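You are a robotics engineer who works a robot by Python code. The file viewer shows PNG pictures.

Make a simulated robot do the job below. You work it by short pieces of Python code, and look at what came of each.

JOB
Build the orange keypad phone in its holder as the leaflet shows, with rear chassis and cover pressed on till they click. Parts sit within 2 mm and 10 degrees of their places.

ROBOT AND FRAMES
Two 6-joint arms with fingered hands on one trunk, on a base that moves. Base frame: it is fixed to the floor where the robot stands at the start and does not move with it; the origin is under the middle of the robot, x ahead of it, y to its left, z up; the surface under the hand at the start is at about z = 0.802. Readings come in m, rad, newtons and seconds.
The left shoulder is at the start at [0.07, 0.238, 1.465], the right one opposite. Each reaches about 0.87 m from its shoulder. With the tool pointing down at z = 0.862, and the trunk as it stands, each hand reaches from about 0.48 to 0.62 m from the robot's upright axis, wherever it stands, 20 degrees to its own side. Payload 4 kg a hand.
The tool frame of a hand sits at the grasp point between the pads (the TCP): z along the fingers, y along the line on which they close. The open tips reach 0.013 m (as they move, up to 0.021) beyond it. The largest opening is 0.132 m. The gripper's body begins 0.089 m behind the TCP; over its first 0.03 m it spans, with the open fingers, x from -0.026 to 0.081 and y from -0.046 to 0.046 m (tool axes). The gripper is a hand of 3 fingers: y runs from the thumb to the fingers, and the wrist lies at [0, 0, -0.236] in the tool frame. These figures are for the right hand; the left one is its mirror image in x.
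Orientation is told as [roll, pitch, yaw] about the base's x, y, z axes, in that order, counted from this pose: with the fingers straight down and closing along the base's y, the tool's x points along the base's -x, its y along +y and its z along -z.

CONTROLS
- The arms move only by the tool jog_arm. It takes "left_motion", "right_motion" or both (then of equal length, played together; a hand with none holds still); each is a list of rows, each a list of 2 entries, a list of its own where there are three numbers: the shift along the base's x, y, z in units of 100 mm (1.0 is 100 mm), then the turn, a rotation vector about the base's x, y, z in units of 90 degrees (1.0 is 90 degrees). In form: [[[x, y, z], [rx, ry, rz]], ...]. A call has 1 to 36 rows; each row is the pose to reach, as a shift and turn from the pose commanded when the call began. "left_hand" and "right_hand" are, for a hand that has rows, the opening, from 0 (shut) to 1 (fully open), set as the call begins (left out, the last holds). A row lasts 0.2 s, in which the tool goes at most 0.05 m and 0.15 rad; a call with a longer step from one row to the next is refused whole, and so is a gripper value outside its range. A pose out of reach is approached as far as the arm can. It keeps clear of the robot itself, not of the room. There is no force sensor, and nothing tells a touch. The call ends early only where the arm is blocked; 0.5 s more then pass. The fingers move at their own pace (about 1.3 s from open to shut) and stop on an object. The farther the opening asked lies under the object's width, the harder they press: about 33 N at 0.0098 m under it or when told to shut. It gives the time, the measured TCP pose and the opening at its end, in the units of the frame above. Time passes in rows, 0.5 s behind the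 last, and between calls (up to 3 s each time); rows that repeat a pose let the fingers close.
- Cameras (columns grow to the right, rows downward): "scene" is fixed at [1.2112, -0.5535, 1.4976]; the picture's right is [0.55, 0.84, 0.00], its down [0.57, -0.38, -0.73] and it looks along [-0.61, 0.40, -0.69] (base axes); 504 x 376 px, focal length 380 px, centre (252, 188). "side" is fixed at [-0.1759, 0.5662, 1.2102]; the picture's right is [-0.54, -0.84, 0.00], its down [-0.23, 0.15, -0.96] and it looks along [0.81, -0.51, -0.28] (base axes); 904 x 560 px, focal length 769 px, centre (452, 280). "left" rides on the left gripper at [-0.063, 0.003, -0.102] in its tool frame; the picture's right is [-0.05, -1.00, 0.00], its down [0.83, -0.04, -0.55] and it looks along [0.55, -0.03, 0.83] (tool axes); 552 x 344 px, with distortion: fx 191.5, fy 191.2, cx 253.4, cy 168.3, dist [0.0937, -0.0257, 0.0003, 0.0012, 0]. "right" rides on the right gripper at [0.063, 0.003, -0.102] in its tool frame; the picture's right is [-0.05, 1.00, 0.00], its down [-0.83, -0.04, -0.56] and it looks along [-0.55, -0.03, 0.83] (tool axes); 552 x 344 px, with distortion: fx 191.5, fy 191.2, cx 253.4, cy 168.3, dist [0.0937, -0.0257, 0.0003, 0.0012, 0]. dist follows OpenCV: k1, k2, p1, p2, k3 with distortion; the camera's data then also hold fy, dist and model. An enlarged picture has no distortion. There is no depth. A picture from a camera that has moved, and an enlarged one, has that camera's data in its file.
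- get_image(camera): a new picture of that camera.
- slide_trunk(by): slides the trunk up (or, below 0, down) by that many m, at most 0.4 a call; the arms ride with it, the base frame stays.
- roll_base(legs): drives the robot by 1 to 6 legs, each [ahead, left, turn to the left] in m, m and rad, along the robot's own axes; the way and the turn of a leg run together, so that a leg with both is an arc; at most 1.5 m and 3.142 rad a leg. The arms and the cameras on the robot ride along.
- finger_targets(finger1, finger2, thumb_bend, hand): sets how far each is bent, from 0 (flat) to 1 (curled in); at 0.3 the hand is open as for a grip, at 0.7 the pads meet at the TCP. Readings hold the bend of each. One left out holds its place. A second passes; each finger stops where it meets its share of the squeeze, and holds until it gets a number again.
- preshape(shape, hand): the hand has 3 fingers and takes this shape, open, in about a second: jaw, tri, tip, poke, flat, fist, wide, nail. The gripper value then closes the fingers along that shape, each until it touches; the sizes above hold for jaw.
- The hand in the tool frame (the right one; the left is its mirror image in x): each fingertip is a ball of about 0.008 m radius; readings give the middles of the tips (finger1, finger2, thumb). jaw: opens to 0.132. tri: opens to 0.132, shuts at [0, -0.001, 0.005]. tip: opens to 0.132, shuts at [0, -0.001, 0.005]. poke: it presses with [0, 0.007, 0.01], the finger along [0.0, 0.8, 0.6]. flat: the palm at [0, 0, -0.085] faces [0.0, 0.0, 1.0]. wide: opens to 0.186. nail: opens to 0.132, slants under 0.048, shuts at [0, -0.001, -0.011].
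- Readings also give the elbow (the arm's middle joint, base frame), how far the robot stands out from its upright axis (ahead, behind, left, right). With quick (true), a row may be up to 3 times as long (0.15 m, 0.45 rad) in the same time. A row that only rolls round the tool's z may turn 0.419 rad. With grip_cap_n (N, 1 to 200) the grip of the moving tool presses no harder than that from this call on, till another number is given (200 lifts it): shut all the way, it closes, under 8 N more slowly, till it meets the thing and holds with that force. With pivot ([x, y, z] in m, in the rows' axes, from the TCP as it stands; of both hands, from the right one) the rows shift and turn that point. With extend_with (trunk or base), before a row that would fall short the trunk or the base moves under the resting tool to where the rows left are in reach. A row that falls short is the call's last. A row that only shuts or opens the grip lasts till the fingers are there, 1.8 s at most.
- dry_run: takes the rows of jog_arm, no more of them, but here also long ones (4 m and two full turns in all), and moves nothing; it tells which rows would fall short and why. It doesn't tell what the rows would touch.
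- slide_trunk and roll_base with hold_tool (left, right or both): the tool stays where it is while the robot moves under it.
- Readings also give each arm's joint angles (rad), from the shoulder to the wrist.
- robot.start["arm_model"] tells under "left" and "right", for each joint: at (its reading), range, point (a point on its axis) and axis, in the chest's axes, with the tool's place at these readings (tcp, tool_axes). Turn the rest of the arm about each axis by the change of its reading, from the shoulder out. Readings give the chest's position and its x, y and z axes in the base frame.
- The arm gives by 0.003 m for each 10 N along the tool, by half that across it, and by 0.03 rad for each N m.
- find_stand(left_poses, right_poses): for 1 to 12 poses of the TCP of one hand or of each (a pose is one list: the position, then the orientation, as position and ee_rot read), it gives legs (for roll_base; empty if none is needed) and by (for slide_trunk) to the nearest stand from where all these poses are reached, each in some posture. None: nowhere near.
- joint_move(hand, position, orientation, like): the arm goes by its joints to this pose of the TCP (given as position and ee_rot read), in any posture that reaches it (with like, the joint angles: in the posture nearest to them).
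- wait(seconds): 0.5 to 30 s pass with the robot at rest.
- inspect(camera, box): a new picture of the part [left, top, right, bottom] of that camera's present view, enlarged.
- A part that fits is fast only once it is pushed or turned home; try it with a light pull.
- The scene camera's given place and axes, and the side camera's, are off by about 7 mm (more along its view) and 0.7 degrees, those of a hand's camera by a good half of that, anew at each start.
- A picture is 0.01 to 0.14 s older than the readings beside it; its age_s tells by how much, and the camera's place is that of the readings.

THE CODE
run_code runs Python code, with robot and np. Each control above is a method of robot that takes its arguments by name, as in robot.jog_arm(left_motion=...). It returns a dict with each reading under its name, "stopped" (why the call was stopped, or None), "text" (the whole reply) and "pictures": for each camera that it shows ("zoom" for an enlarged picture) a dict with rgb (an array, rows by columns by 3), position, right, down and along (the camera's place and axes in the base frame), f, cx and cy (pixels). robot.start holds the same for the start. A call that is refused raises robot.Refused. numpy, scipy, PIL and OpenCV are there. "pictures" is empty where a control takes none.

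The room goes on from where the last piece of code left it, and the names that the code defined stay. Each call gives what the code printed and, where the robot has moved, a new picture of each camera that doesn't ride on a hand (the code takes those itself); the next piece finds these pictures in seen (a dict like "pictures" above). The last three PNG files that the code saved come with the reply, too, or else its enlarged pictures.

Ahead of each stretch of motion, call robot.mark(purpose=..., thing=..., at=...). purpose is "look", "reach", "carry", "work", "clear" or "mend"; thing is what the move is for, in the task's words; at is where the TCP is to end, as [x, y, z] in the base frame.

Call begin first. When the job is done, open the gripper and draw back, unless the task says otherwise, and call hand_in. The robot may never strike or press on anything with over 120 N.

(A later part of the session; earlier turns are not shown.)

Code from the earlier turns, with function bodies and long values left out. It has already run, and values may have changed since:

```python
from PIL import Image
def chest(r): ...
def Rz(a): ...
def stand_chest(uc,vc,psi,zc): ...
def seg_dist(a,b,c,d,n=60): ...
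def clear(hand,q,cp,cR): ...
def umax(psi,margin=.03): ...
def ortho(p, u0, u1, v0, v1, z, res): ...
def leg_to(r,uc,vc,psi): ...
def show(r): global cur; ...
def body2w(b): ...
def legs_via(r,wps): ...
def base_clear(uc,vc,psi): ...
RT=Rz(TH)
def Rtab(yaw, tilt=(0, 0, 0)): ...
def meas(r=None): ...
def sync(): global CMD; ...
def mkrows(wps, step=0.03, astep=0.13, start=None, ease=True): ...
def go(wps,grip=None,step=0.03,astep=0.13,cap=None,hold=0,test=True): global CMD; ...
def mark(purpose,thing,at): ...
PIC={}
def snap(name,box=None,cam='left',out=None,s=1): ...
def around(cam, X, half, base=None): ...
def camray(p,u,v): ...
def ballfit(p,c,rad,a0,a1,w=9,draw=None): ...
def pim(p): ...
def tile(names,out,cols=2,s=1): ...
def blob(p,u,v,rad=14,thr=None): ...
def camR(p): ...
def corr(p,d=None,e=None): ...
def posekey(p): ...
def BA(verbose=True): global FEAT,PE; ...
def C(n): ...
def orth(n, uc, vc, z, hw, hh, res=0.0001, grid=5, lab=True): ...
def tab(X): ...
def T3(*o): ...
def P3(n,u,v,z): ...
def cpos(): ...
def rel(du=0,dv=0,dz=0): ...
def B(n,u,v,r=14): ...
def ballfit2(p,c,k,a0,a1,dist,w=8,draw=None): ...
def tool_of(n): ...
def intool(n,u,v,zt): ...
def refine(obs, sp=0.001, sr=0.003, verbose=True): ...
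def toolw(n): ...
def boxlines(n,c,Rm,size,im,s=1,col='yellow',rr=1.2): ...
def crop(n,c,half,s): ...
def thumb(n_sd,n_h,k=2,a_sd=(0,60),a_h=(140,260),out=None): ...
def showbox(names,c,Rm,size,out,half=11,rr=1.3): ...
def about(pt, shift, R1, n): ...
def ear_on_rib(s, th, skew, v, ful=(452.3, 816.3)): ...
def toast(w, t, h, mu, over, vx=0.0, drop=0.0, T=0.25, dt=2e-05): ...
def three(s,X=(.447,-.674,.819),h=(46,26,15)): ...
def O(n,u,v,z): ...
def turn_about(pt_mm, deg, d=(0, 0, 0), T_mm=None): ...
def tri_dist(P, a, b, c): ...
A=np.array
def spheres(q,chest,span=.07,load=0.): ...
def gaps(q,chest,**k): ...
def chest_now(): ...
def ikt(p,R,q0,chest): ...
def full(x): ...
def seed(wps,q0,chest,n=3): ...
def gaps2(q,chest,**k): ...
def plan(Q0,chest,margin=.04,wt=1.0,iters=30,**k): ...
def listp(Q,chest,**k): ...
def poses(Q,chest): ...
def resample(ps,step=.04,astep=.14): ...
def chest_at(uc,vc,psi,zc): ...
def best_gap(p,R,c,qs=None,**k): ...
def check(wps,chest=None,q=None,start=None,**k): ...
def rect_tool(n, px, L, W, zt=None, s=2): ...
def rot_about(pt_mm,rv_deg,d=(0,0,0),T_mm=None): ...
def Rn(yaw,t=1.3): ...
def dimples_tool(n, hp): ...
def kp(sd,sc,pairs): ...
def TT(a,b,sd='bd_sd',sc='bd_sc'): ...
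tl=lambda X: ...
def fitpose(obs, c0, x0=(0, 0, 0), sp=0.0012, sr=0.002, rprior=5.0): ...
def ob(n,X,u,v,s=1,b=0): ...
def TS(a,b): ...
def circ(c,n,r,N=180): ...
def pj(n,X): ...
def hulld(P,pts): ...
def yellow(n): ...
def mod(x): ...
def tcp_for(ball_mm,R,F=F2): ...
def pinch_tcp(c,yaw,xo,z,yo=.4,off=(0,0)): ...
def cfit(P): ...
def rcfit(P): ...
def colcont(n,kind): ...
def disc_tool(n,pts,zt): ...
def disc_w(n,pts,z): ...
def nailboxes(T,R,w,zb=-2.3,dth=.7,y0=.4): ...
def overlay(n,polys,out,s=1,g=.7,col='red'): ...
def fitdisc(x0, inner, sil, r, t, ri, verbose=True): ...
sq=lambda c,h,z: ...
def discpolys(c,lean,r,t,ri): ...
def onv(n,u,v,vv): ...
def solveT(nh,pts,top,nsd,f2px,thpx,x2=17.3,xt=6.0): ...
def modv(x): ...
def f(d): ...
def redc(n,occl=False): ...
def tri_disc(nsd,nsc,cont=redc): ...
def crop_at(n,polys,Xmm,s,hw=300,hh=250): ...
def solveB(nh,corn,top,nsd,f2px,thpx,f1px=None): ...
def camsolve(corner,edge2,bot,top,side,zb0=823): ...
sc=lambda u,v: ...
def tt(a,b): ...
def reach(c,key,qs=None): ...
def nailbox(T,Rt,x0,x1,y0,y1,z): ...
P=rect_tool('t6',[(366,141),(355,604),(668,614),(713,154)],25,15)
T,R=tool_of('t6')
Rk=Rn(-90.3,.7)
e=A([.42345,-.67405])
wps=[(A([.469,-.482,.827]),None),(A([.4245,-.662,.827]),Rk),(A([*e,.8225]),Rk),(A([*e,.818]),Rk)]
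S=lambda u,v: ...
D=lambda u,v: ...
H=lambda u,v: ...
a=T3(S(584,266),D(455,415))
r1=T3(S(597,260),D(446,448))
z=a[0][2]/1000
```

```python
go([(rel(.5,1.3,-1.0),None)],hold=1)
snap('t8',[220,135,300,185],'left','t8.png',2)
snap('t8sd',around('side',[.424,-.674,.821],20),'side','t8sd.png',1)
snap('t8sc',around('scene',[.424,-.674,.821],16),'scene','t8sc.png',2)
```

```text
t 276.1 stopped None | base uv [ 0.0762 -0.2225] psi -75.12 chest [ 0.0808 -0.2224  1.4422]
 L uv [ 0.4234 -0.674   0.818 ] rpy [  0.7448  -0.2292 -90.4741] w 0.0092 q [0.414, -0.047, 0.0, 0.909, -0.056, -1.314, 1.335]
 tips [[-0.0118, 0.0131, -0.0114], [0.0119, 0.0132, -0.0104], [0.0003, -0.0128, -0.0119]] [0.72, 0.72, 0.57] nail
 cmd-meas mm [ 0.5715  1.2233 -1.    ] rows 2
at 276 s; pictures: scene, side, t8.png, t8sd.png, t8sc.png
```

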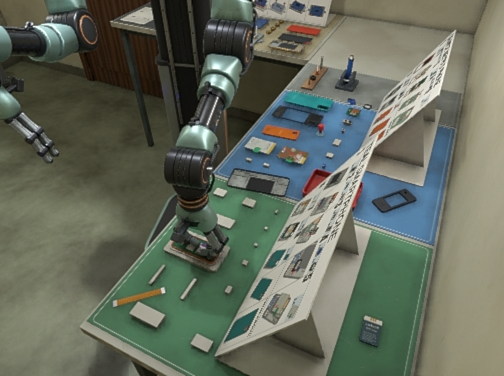

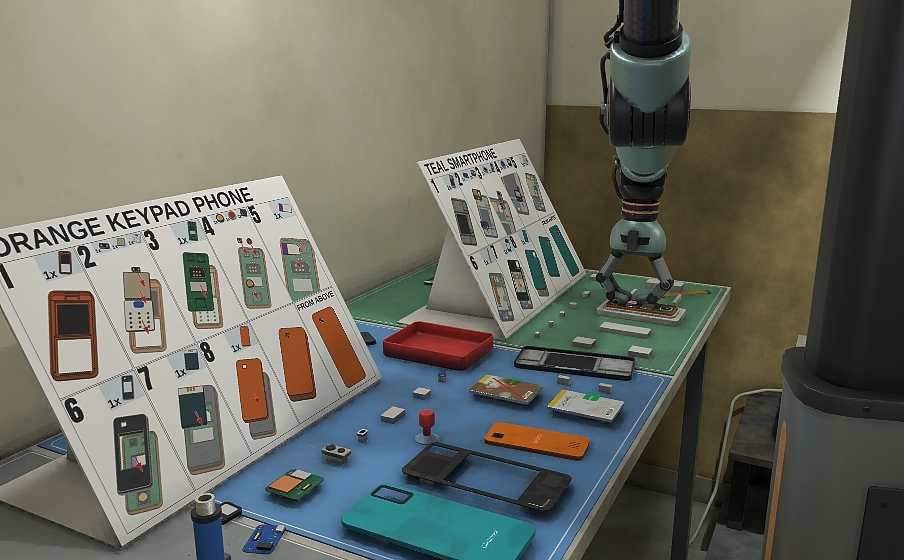

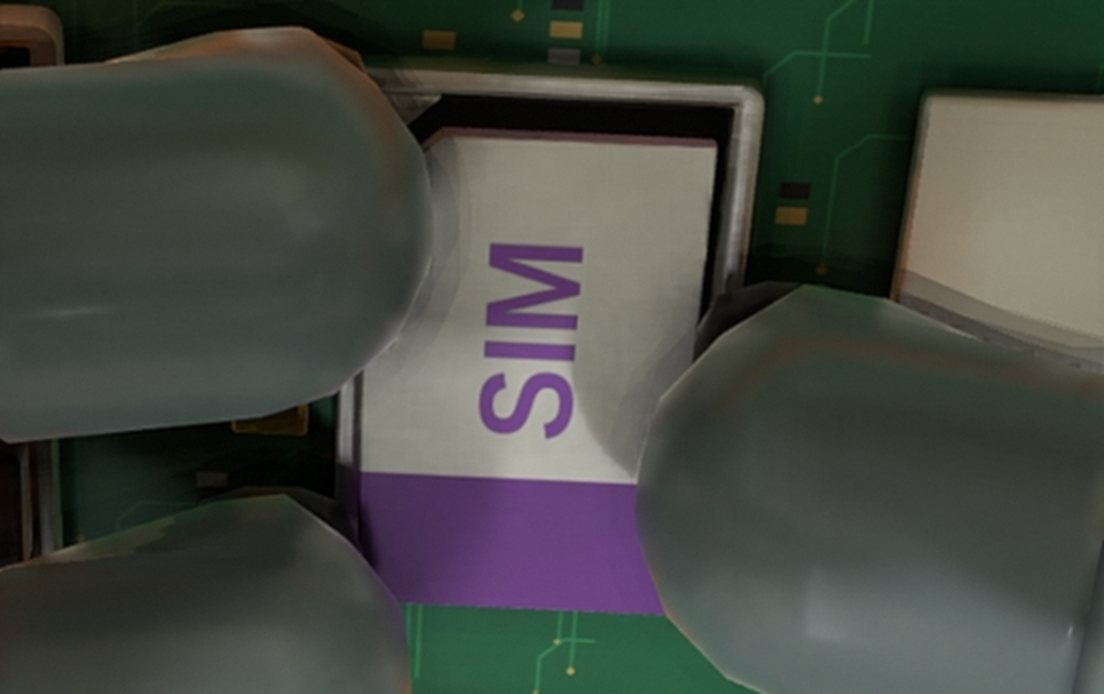

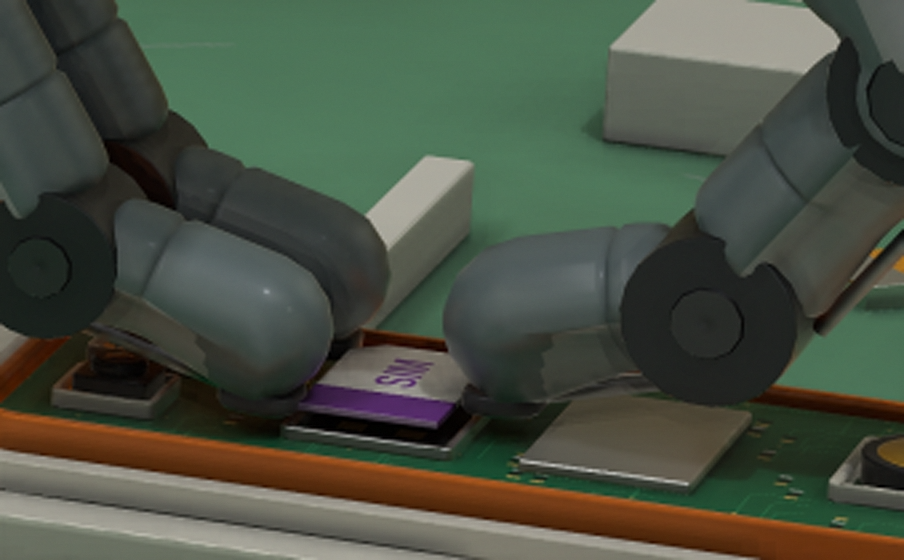

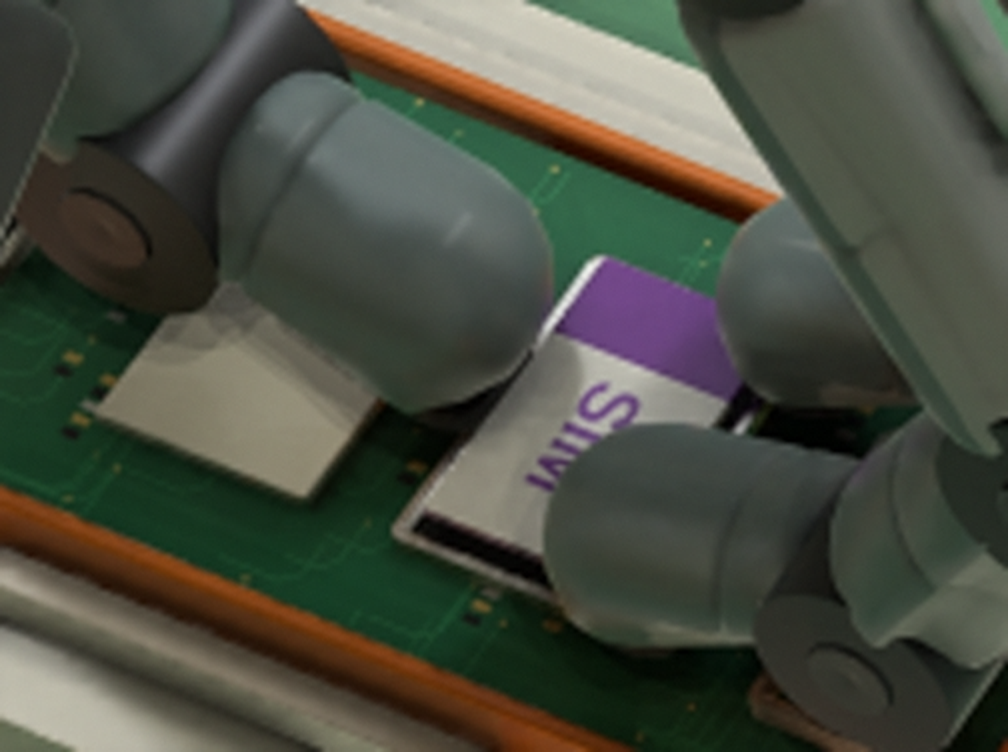

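```python
S=lambda u,v:('t8sc',u/2,v/2)
D=lambda u,v:('t8sd',u,v)
H=lambda u,v:('t8',u/2,v/2)
a=T3(S(605,256),D(441,423)); print('SIM -u+v',a)
z=a[0][2]/1000
print('SIM -u-v',P3('t8sc',420/2,510/2,z),'+u+v',P3('t8sd',298,406,z))
refine([('t8',[415.3,-688.0,818.44],751/2,96/2),('t8',a[0],669/2,614/2)])
print([P3('t8',u/2,v/2,z) for u,v in [(368,135),(357,603),(669,614),(716,148)]])
print('rim',[P3('t8',u/2,v/2,.81844) for u,v in [(751,96),(550,84),(347,420),(738,240)]])
```

```text
SIM -u+v (array([ 416.5 , -661.76,  820.79]), array([0.1, 0.1]))
SIM -u-v [ 416.65 -686.8   820.79] +u+v [ 431.24 -660.9   820.79]
pose fix [1.07 1.2  0.79] [ 0.03 -0.01  0.15] res [-1.  -0.2  1.   0.3]
[array([ 431.6 , -686.45,  820.79]), array([ 431.53, -661.62,  820.79]), array([ 416.6 , -661.79,  820.79]), array([ 416.74, -686.6 ,  820.79])]
rim [array([ 415.21, -687.99,  818.44]), array([ 423.9 , -688.11,  818.44]), array([ 432.3 , -670.46,  818.44]), array([ 415.06, -680.93,  818.44])]
at 276 s; pictures: none, as the robot has not moved
```

```python
go([(rel(-.3,-.25,-1.5),None)],hold=1)
snap('t9',[220,135,300,185],'left','t9.png',2)
snap('t9sd',around('side',[.424,-.674,.821],20),'side','t9sd.png',1)
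snap('t9sc',around('scene',[.424,-.674,.821],16),'scene','t9sc.png',2)
```

```text
t 276.6 stopped None | base uv [ 0.0762 -0.2225] psi -75.12 chest [ 0.0806 -0.2226  1.4423]
 L uv [ 0.4218 -0.6753  0.815 ] rpy [  0.7448  -0.2292 -90.4741] w 0.0092 q [0.419, -0.047, 0.0, 0.895, -0.058, -1.307, 1.337]
 tips [[-0.0118, 0.0131, -0.0114], [0.0119, 0.0132, -0.0104], [-0.0004, -0.0143, -0.0115]] [0.72, 0.72, 0.57] nail
 cmd-meas mm [1.8412 2.2524 0.5   ] rows 2
at 277 s; pictures: scene, side, t9.png, t9sd.png, t9sc.png
```

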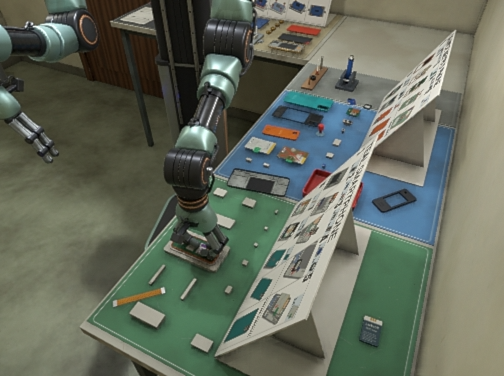

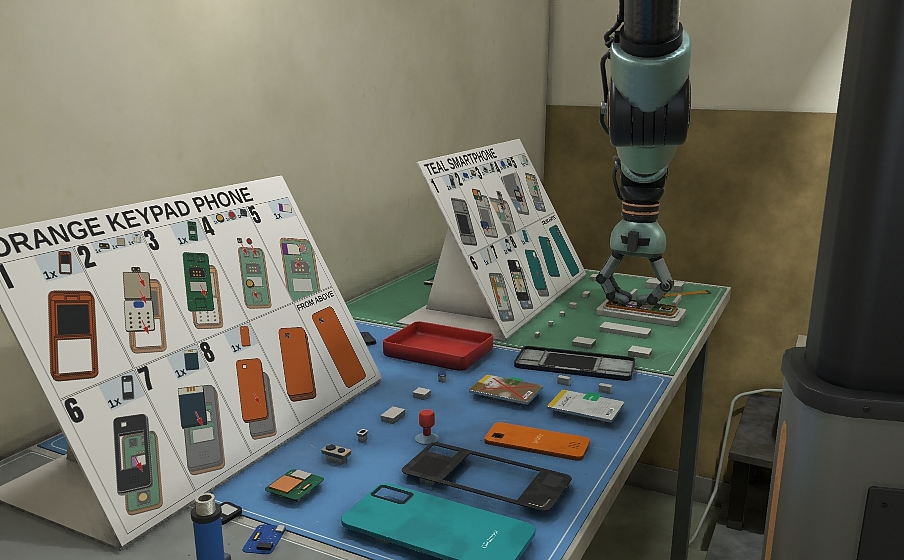

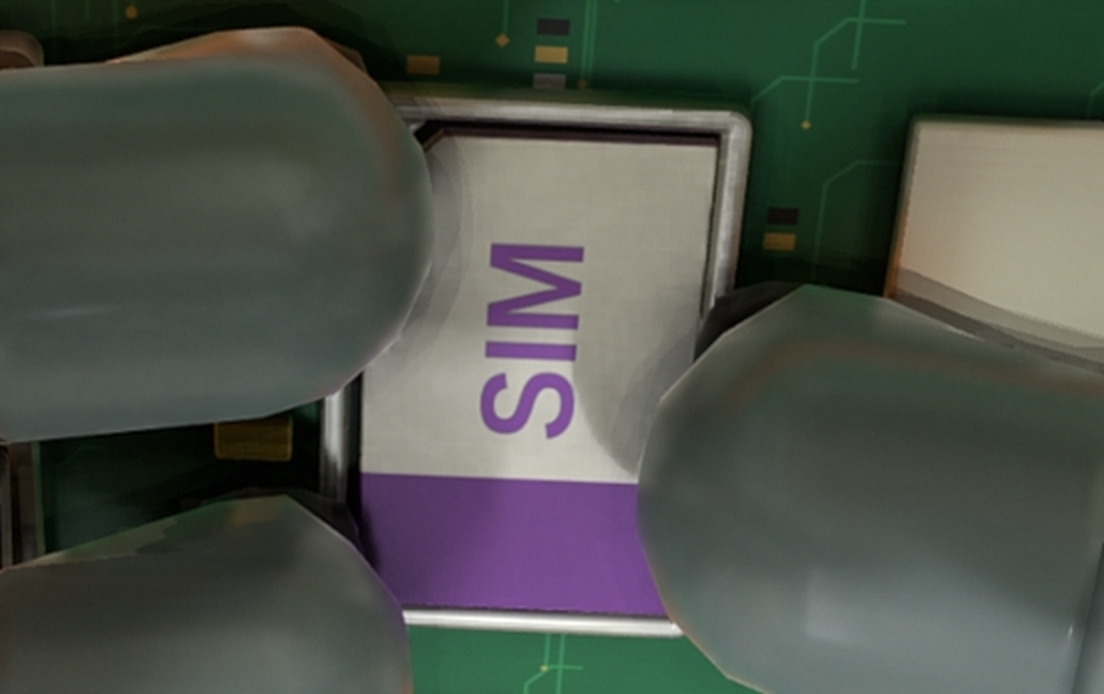

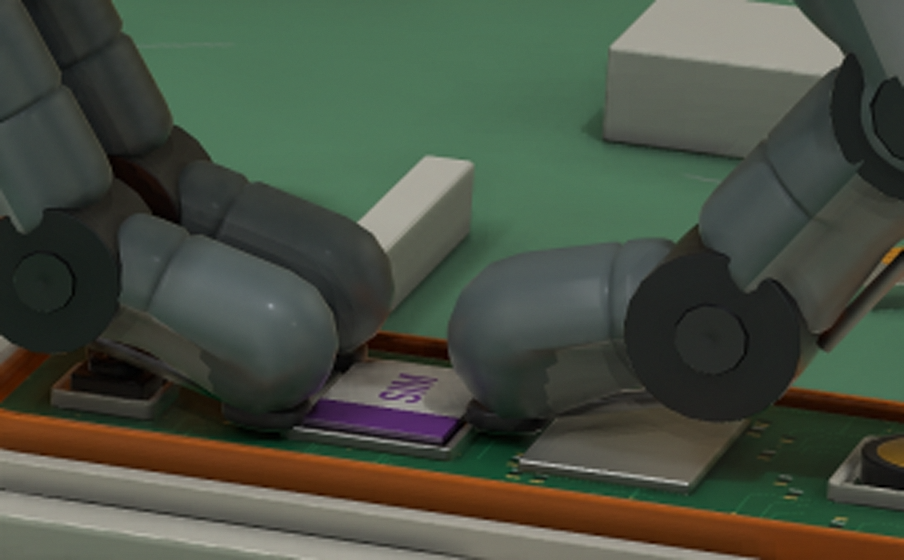

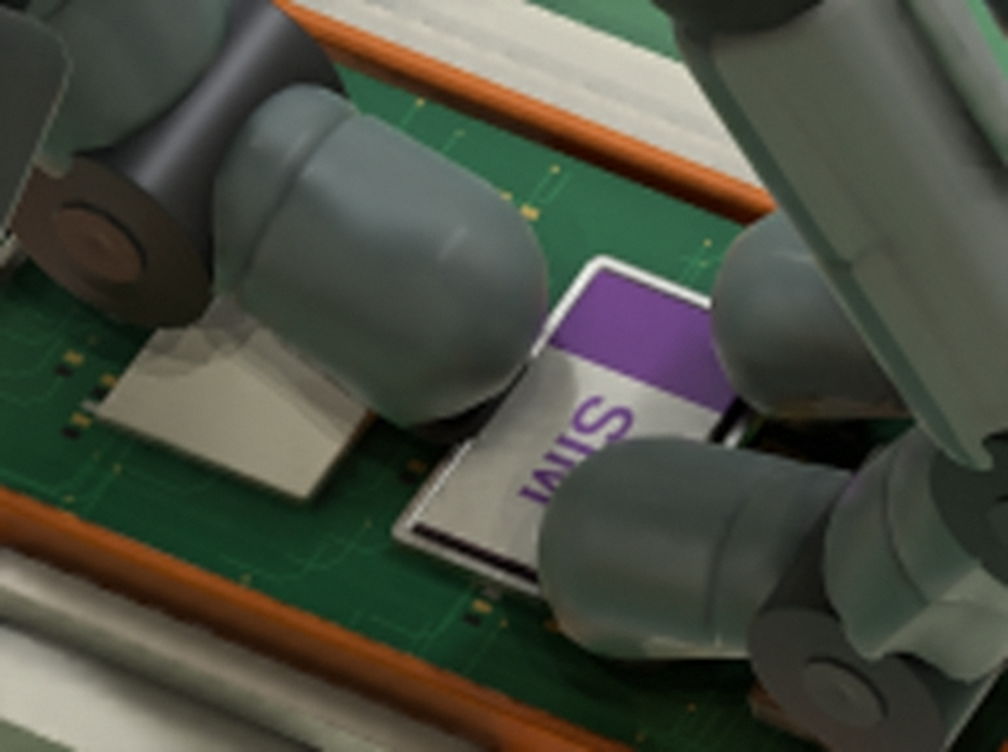

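```python
mark('clear','SIM card',rel(0,0,16))
go([(rel(0,0,0),None),(rel(0,0,.2),None),(rel(0,0,3),None),(rel(0,0,16),None)],grip=.105,step=.014,hold=0)
snap('u1',[200,110,320,185],'left','u1.png',2)
snap('u1sd',around('side',[.424,-.674,.821],20),'side','u1sd.png',1)
snap('u1sc',around('scene',[.424,-.674,.821],16),'scene','u1sc.png',2)
```

```text
t 278.5 stopped None | base uv [ 0.0762 -0.2225] psi -75.12 chest [ 0.0806 -0.2223  1.4422]
 L uv [ 0.4219 -0.6743  0.8321] rpy [  0.7448  -0.2292 -90.4741] w 0.0139 q [0.393, -0.051, 0.0, 0.99, -0.059, -1.374, 1.333]
 tips [[-0.0125, 0.0151, -0.0099], [0.0118, 0.0153, -0.0106], [0.0001, -0.0159, -0.0125]] [0.71, 0.71, 0.56] nail
 cmd-meas mm [ 1.7274  1.2741 -0.6   ] rows 4
at 278 s; pictures: scene, side, u1.png, u1sd.png, u1sc.png
```

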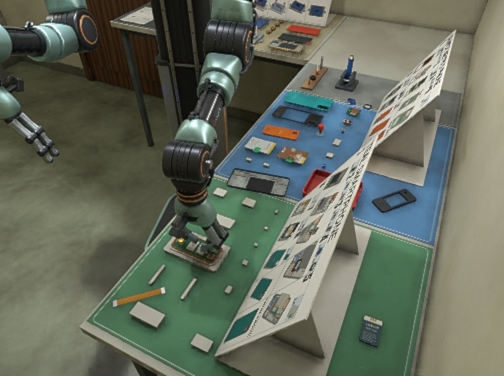

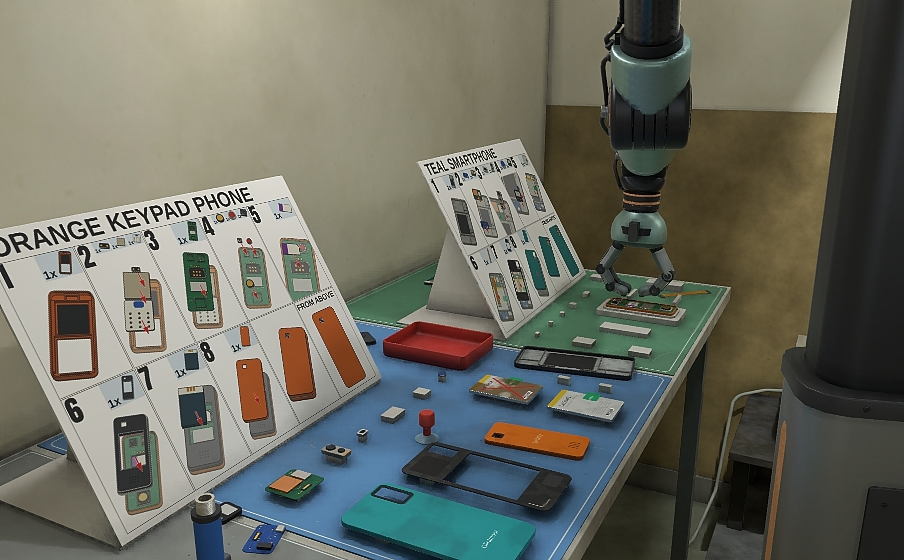

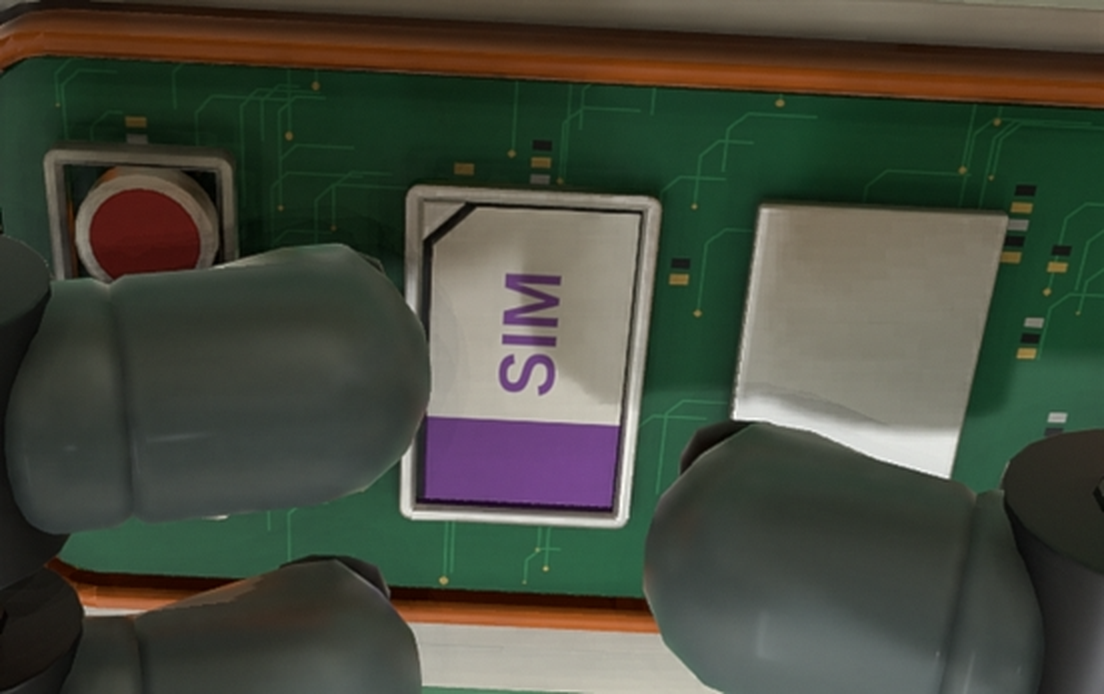

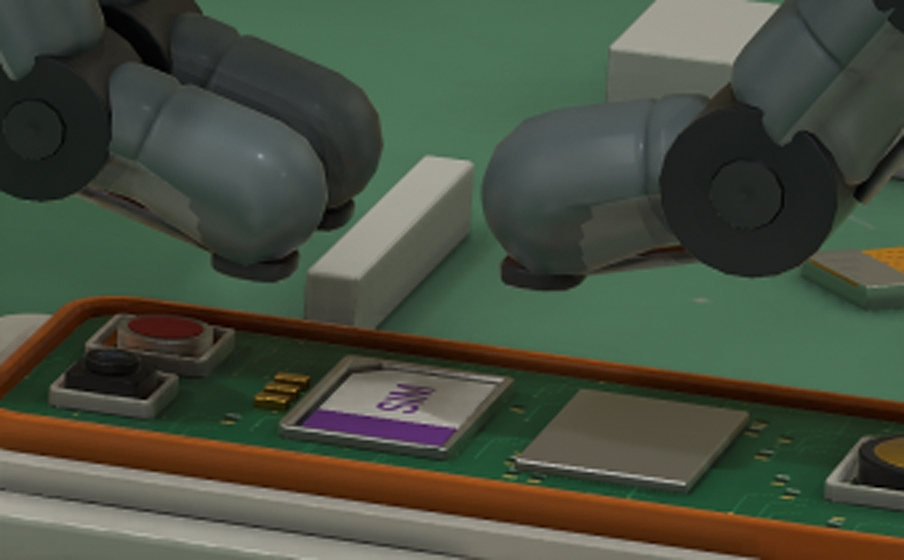

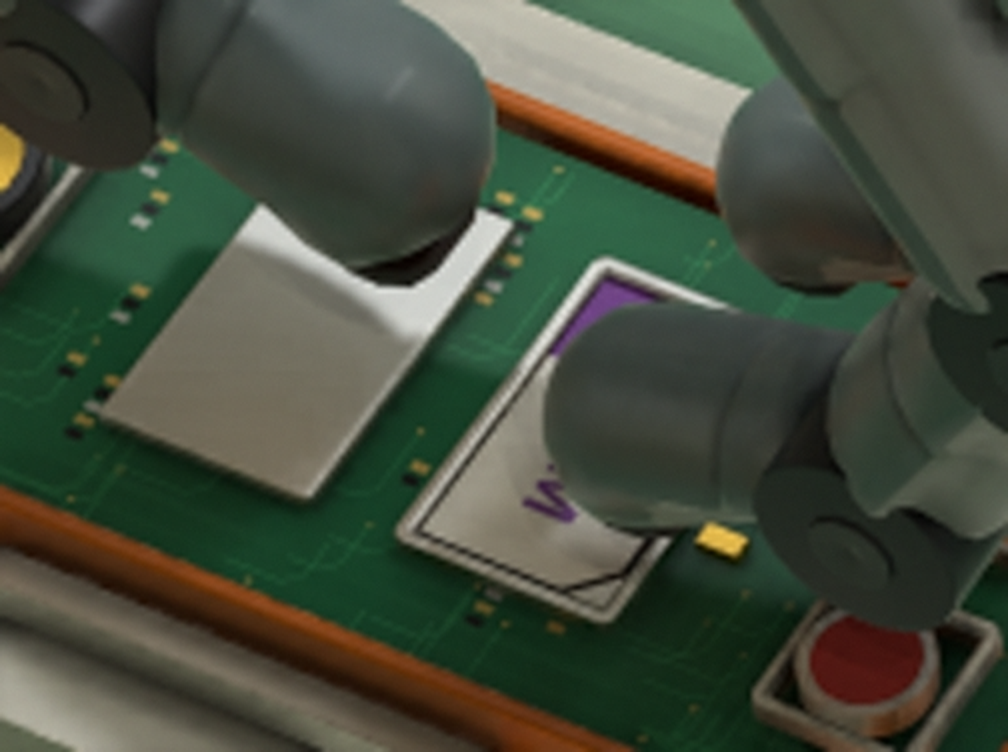

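```python
snap('ch_sc',around('scene',[.785,-.317,.805],32),'scene','ch_sc.png',2)
snap('ch_sd',around('side',[.765,-.33,.808],45),'side','ch_sd.png',1)
snap('lf',[50,300,370,540],'side','lf.png',1)
```

```text
at 278 s; pictures: ch_sc.png, ch_sd.png, lf.png
```

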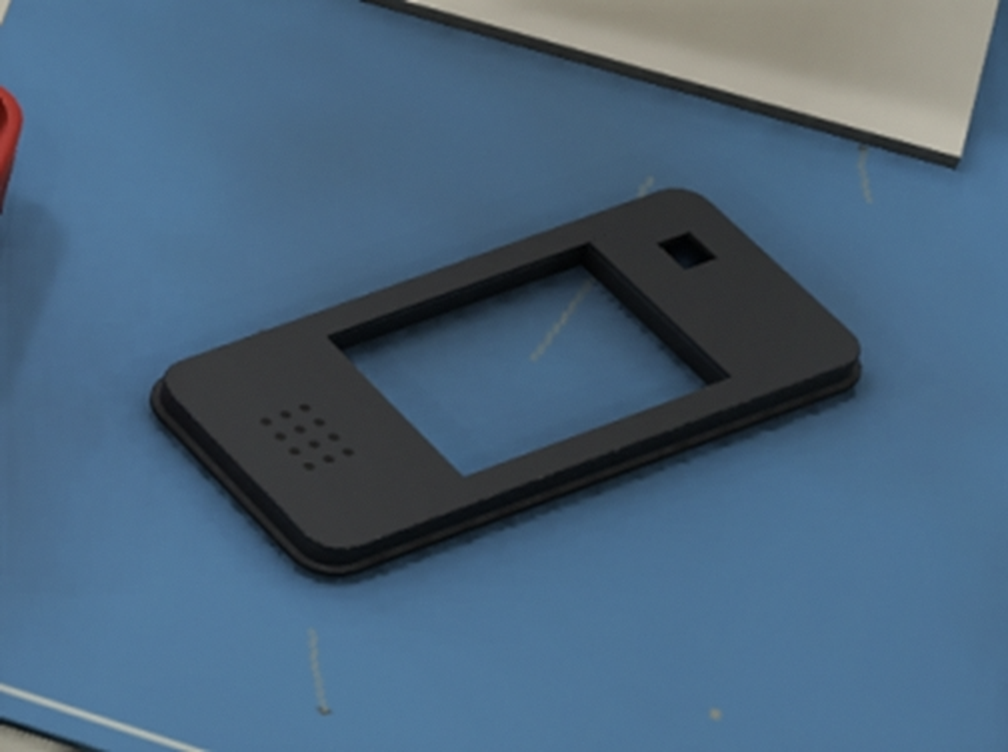

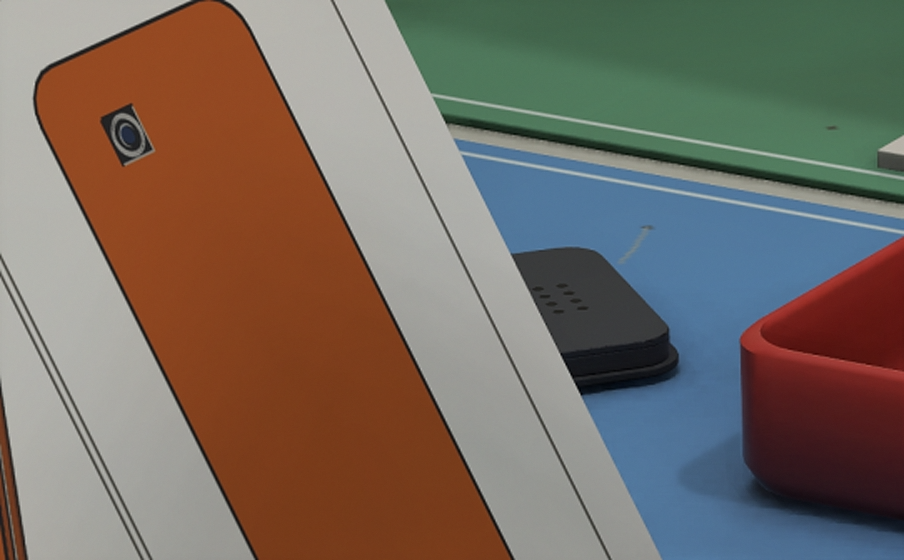

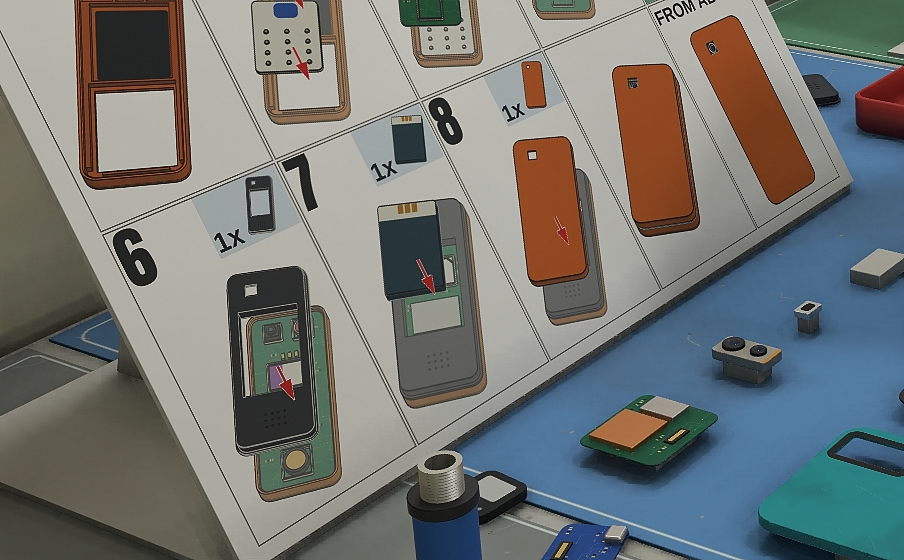

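```python
S=lambda u,v:('ch_sc',u/2,v/2)
D=lambda u,v:('ch_sd',u,v)
for a,b in [((266,422),(582,308)),((309,467),(562,285)),((286,414),(558,311)),((328,459),(538,289))]: print(T3(S(*a),D(*b)))
im=orth('ch_sc',.785,-.317,.8085,.07,.07,res=.00014); im=Image.fromarray((255*(np.array(im)/255.)**.7).astype('uint8')); im.save('ch_o.png')
snap('ch_sd2',around('side',[.742,-.335,.806],14),'side'); overlay('ch_sd2',[],'ch_sd2.png',s=1,g=.45)
snap('ch_sc2',around('scene',[.765,-.365,.805],12),'scene'); overlay('ch_sc2',[],'ch_sc2.png',s=2,g=.45)
```

```text
(array([ 747.25, -352.95,  808.27]), array([0.04, 0.04]))
(array([ 755.57, -360.14,  808.32]), array([0.02, 0.02]))
(array([ 749.69, -349.96,  808.38]), array([0.03, 0.03]))
(array([ 757.91, -357.04,  808.28]), array([0.02, 0.02]))
at 278 s; pictures: ch_o.png, ch_sd2.png, ch_sc2.png
```

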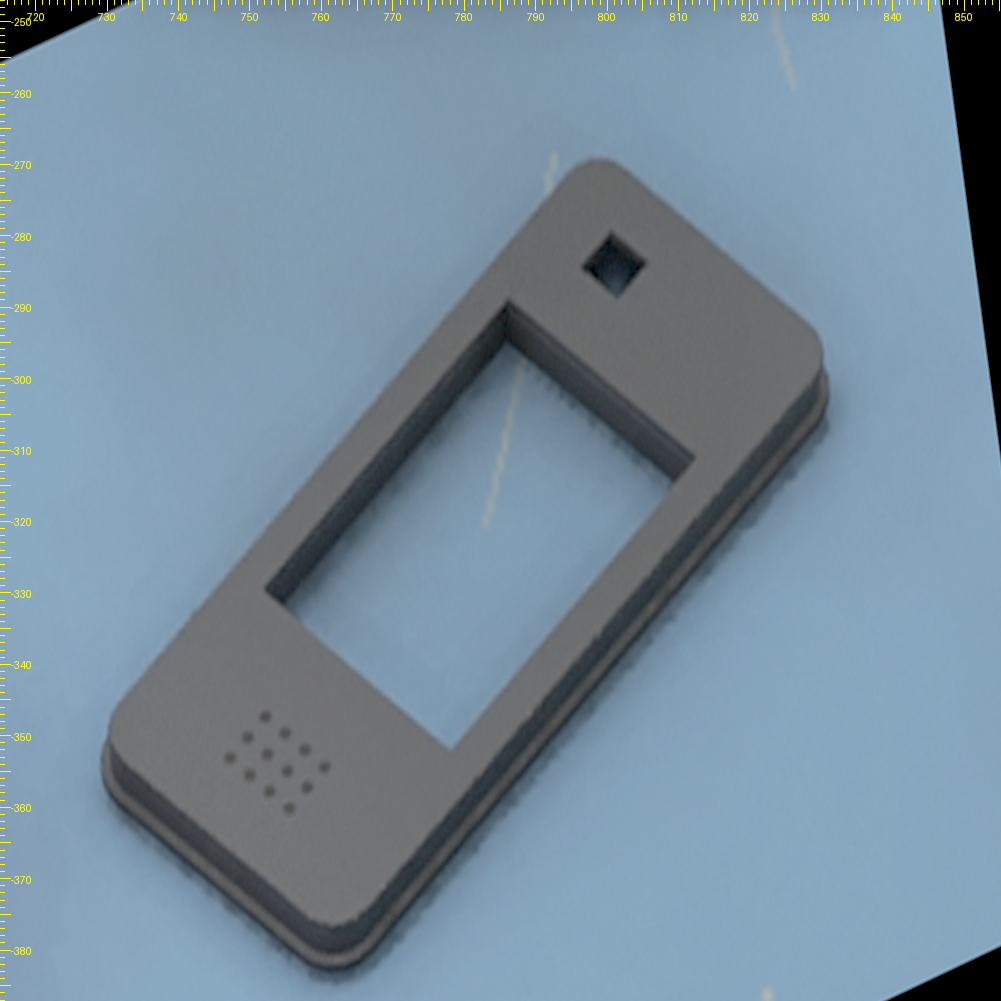

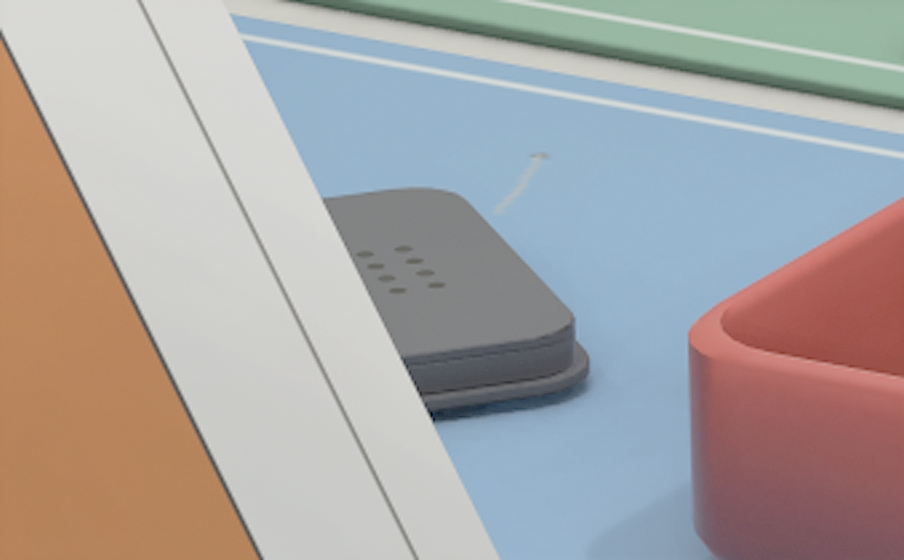

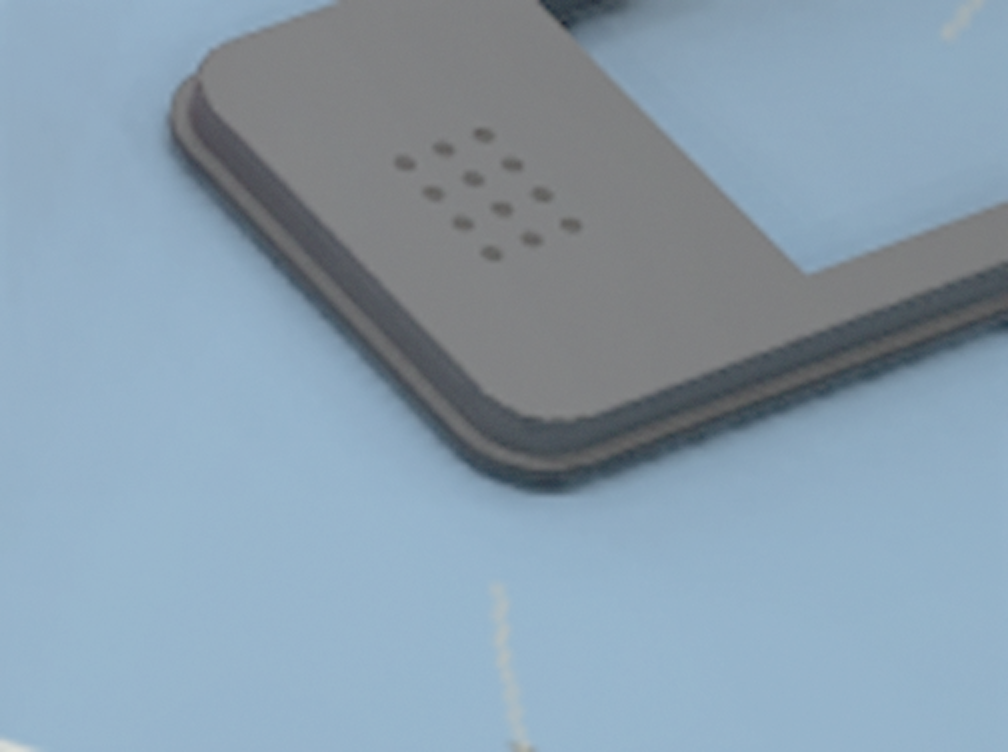

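```python
W=A([P3('ch_sc',u/2,v/2,.8083) for u,v in [(590,243),(731,376),(465,476),(327,337)]]); print(W)
wc=W.mean(0)[:2]; ax=(W[0]+W[1]-W[2]-W[3])[:2]; ang=np.degrees(np.arctan2(ax[1],ax[0])); ea=ax/np.linalg.norm(ax); eb=A([-ea[1],ea[0]]); print(wc,ang)
loc=lambda P:np.round([(P[:2]-wc)@ea,(P[:2]-wc)@eb],2)
print('window',[loc(w) for w in W])
print('top edge',[loc(P3('ch_sc',u/2,v/2,.8083)) for u,v in [(420,275),(600,208),(770,253),(830,315),(760,394),(450,518),(230,470),(190,420)]])
print('cam hole',[loc(P3('ch_sc',u/2,v/2,.8083)) for u,v in [(658,243),(691,232),(717,258),(685,269)]])
print('spk',[loc(P3('ch_sc',u/2,v/2,.8083)) for u,v in [(266,422),(309,467),(305,407),(348,452)]])
```

```text
[[ 786.31 -288.79  808.3 ]
 [ 812.42 -310.65  808.3 ]
 [ 778.24 -351.57  808.3 ]
 [ 751.91 -329.42  808.3 ]]
[ 782.22   -320.1075] 49.93762546325879
window [array([26.6 , 17.03]), array([ 26.68, -17.03]), array([-26.64, -17.2 ]), array([-26.64,  17.2 ])]
top edge [array([-3.67, 22.57]), array([33.65, 23.02]), array([51.84,  2.85]), array([ 50.75, -12.64]), array([ 28.13, -22.17]), array([-34.72, -23.58]), array([-59.58,  -0.69]), array([-58.46,  11.02])]
cam hole [array([36.75, 12.37]), array([43.43, 12.19]), array([43.14,  5.53]), array([36.63,  5.66])]
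spk [array([-47.72,   5.6 ]), array([-47.8 ,  -5.35]), array([-39.94,   5.76]), array([-40.08,  -5.23])]
at 278 s; pictures: none, as the robot has not moved
```

```python
def rr(L,W,r,z,a0=0,n=5):
    P=[]
    for sx,sy,t0 in [(1,1,0),(-1,1,90),(-1,-1,180),(1,-1,270)]:
        for t in np.radians(np.linspace(t0,t0+90,n)): P.append([a0+sx*(L/2-r)+r*np.cos(t),sy*(W/2-r)+r*np.sin(t),z])
    return A(P)
def place(P,c,ang):
    a=np.radians(ang); Rm=A([[np.cos(a),-np.sin(a),0],[np.sin(a),np.cos(a),0],[0,0,1]]); return A(P,float)@Rm.T+A(c,float)
cc=np.r_[wc-3.0*ea,808.3]; print(cc)
body=rr(108.6,43.6,6,0); fl=rr(111.6,46.6,7.5,-4.2)
im=overlay('ch_sc',[place(body,cc,ang),place(fl,cc,ang)],None,s=3,g=.45).crop((180,240,1340,920)); im.save('o1.png')
overlay('ch_sd2',[place(body,cc,ang),place(fl,cc,ang),place(rr(111.6,46.6,7.5,-5.4),cc,ang)],None,s=2,g=.45).crop((600,320,1300,900)).save('o2.png')
snap('h_sc',around('scene',[.409,-.674,.819],36),'scene')
hc=A([408.9,-674.3,818.7])
overlay('h_sc',[place(rr(111.6,46.6,7.5,0),hc,0)],None,s=2.5,g=.6).save('o3.png')
```

```text
[ 780.2891 -322.4035  808.3   ]
at 278 s; pictures: o1.png, o2.png, o3.png
```

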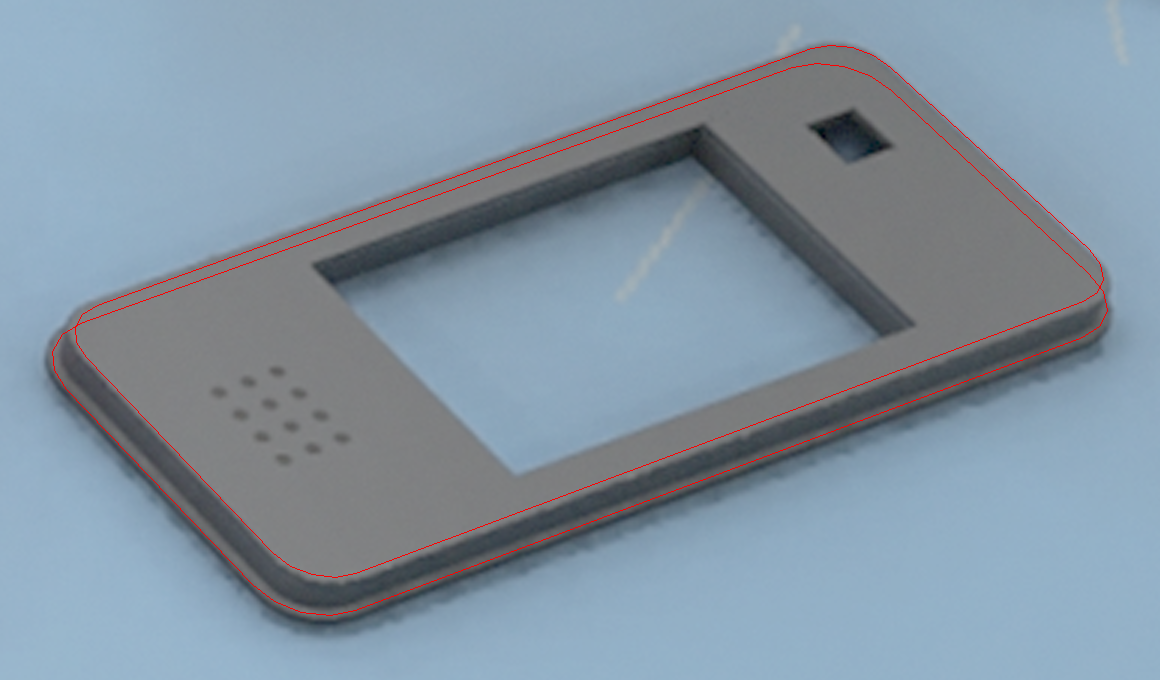

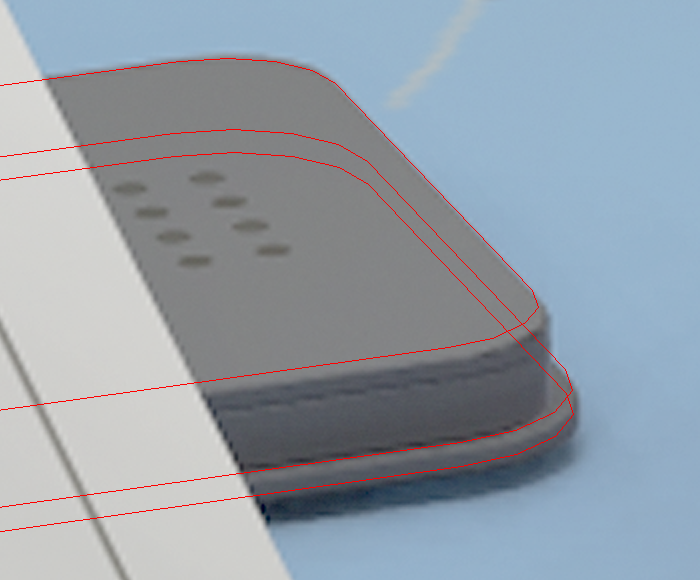

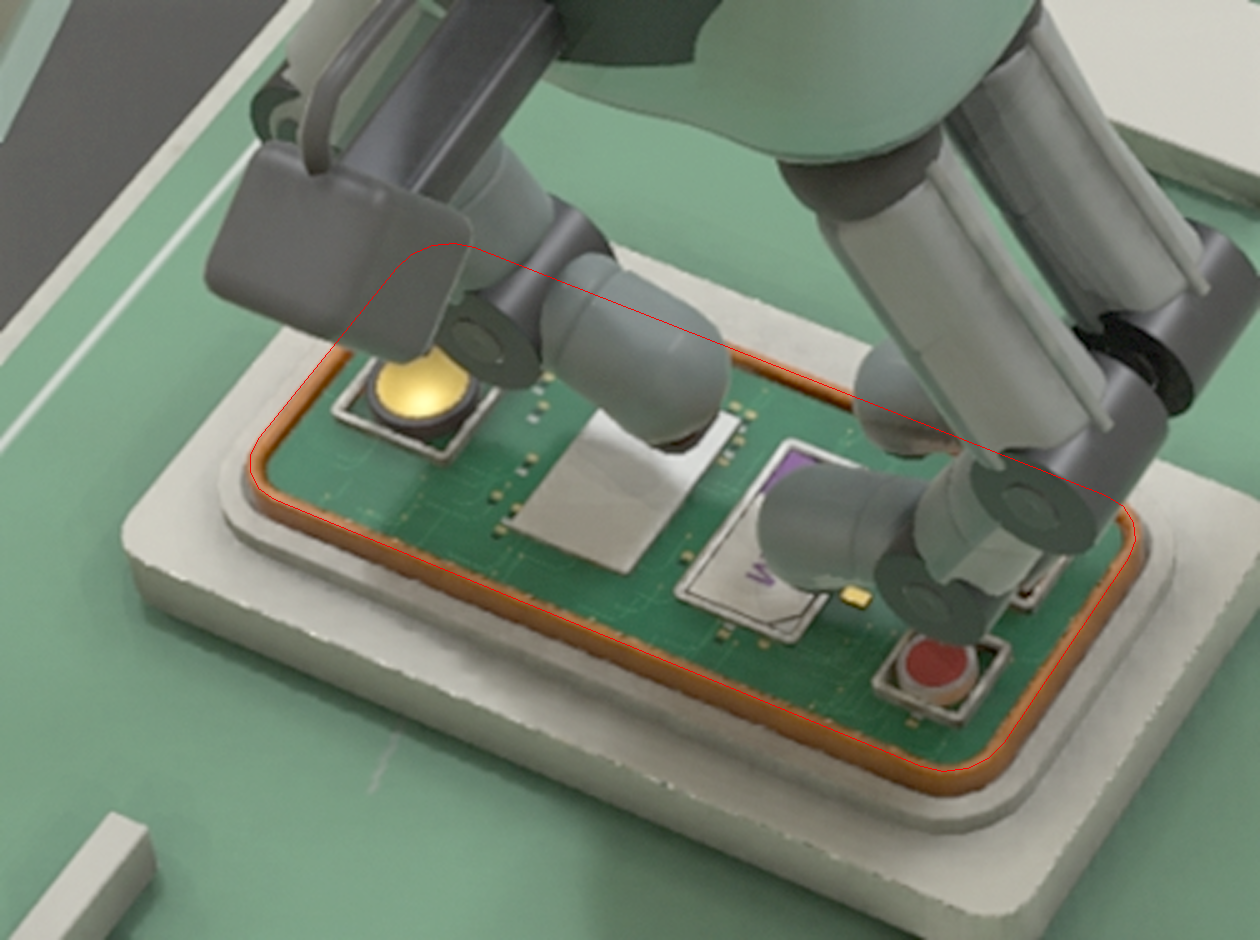

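```python
for n in ['q1_sd','q2_sd','q3_sd','r2_sd','r4_sd','r5_sd','t1_sd','t2_sd','t3_sd','t4_sd','t5_sd','sk_sd_t','U_sd','p6_sd','s1_sd']:
    print(n,(PIC[n]['tips']*1000).round(1).tolist())
Rc=Rn(ang-180,.7)
hov=A([cc[0]/1000,cc[1]/1000,.822])
wps=[(rel(3,15,25),None),(A([.47,-.47,.885]),Rn(-105,.7)),(A([.56,-.355,.89]),Rn(-120,.7)),(A([.70,-.335,.875]),Rc),(A([hov[0],hov[1],.85]),Rc),(hov,Rc)]
q=check(wps,span=.075)
q2=check([(A([hov[0],hov[1],.802]),Rc)],q=q,start=(hov,Rc),span=.075)
rows,end=mkrows(wps+[(A([hov[0],hov[1],.802]),Rc)],.045,.14); print(len(rows),robot.dry_run(left_motion=rows)['text'])
```

```text
q1_sd [[-11.7, 31.7, -10.8], [12.3, 31.6, -9.7], [0.3, -33.2, -11.8]]
q2_sd [[-11.7, 31.7, -10.8], [12.3, 31.6, -9.7], [0.3, -33.2, -11.8]]
q3_sd [[-11.9, 28.1, -11.0], [12.0, 28.4, -11.2], [0.4, -29.8, -12.4]]
r2_sd [[-11.9, 31.7, -11.0], [11.8, 32.2, -9.6], [0.4, -33.4, -12.4]]
r4_sd [[-12.2, 28.0, -11.0], [12.2, 28.4, -11.1], [0.4, -28.5, -11.1]]
r5_sd [[-12.2, 28.0, -11.0], [12.2, 28.4, -11.1], [0.4, -28.5, -11.1]]
t1_sd [[-12.1, 29.4, -10.8], [12.2, 28.8, -11.0], [-0.6, -30.4, -12.6]]
t2_sd [[-12.1, 29.4, -10.8], [12.2, 28.8, -11.0], [0.0, -29.7, -13.5]]
t3_sd [[-11.8, 26.3, -10.7], [11.9, 25.8, -11.1], [-0.1, -28.0, -12.9]]
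t4_sd [[-12.5, 25.3, -10.9], [12.0, 25.0, -11.6], [-0.4, -28.4, -11.7]]
t5_sd [[-12.5, 25.3, -10.9], [12.0, 25.0, -11.6], [-0.4, -28.4, -11.7]]
sk_sd_t [[-11.7, 27.3, -11.3], [11.1, 27.7, -11.0], [0.0, -29.9, -12.5]]
U_sd [[-11.9, 28.0, -10.8], [11.8, 28.2, -10.8], [-0.3, -29.5, -12.3]]
p6_sd [[-12.0, 27.0, -11.2], [11.8, 27.1, -10.9], [0.0, -27.8, -13.0]]
s1_sd [[-12.6, 31.0, -10.4], [12.3, 30.3, -10.3], [0.0, -32.4, -11.4]]
leaf 0.025 (array([ 0.534, -0.389,  0.889]), np.int64(28)) wall 0.040 (array([ 0.78 , -0.322,  0.822]), np.int64(34)) end q [-0.13  0.86  0.    0.89  1.06 -1.03  0.02]
leaf 0.038 (array([ 0.78 , -0.322,  0.802]), np.int64(16)) wall 0.040 (array([ 0.78 , -0.322,  0.802]), np.int64(34)) end q [-0.04  0.8   0.    0.76  1.02 -1.   -0.06]
18 every row is in reach
left fingertips at the last pose, as now bent (base frame): [[0.848, 0.104, 0.813], [0.852, 0.128, 0.814], [0.82, 0.121, 0.815]]
at 278 s; pictures: scene, side
```

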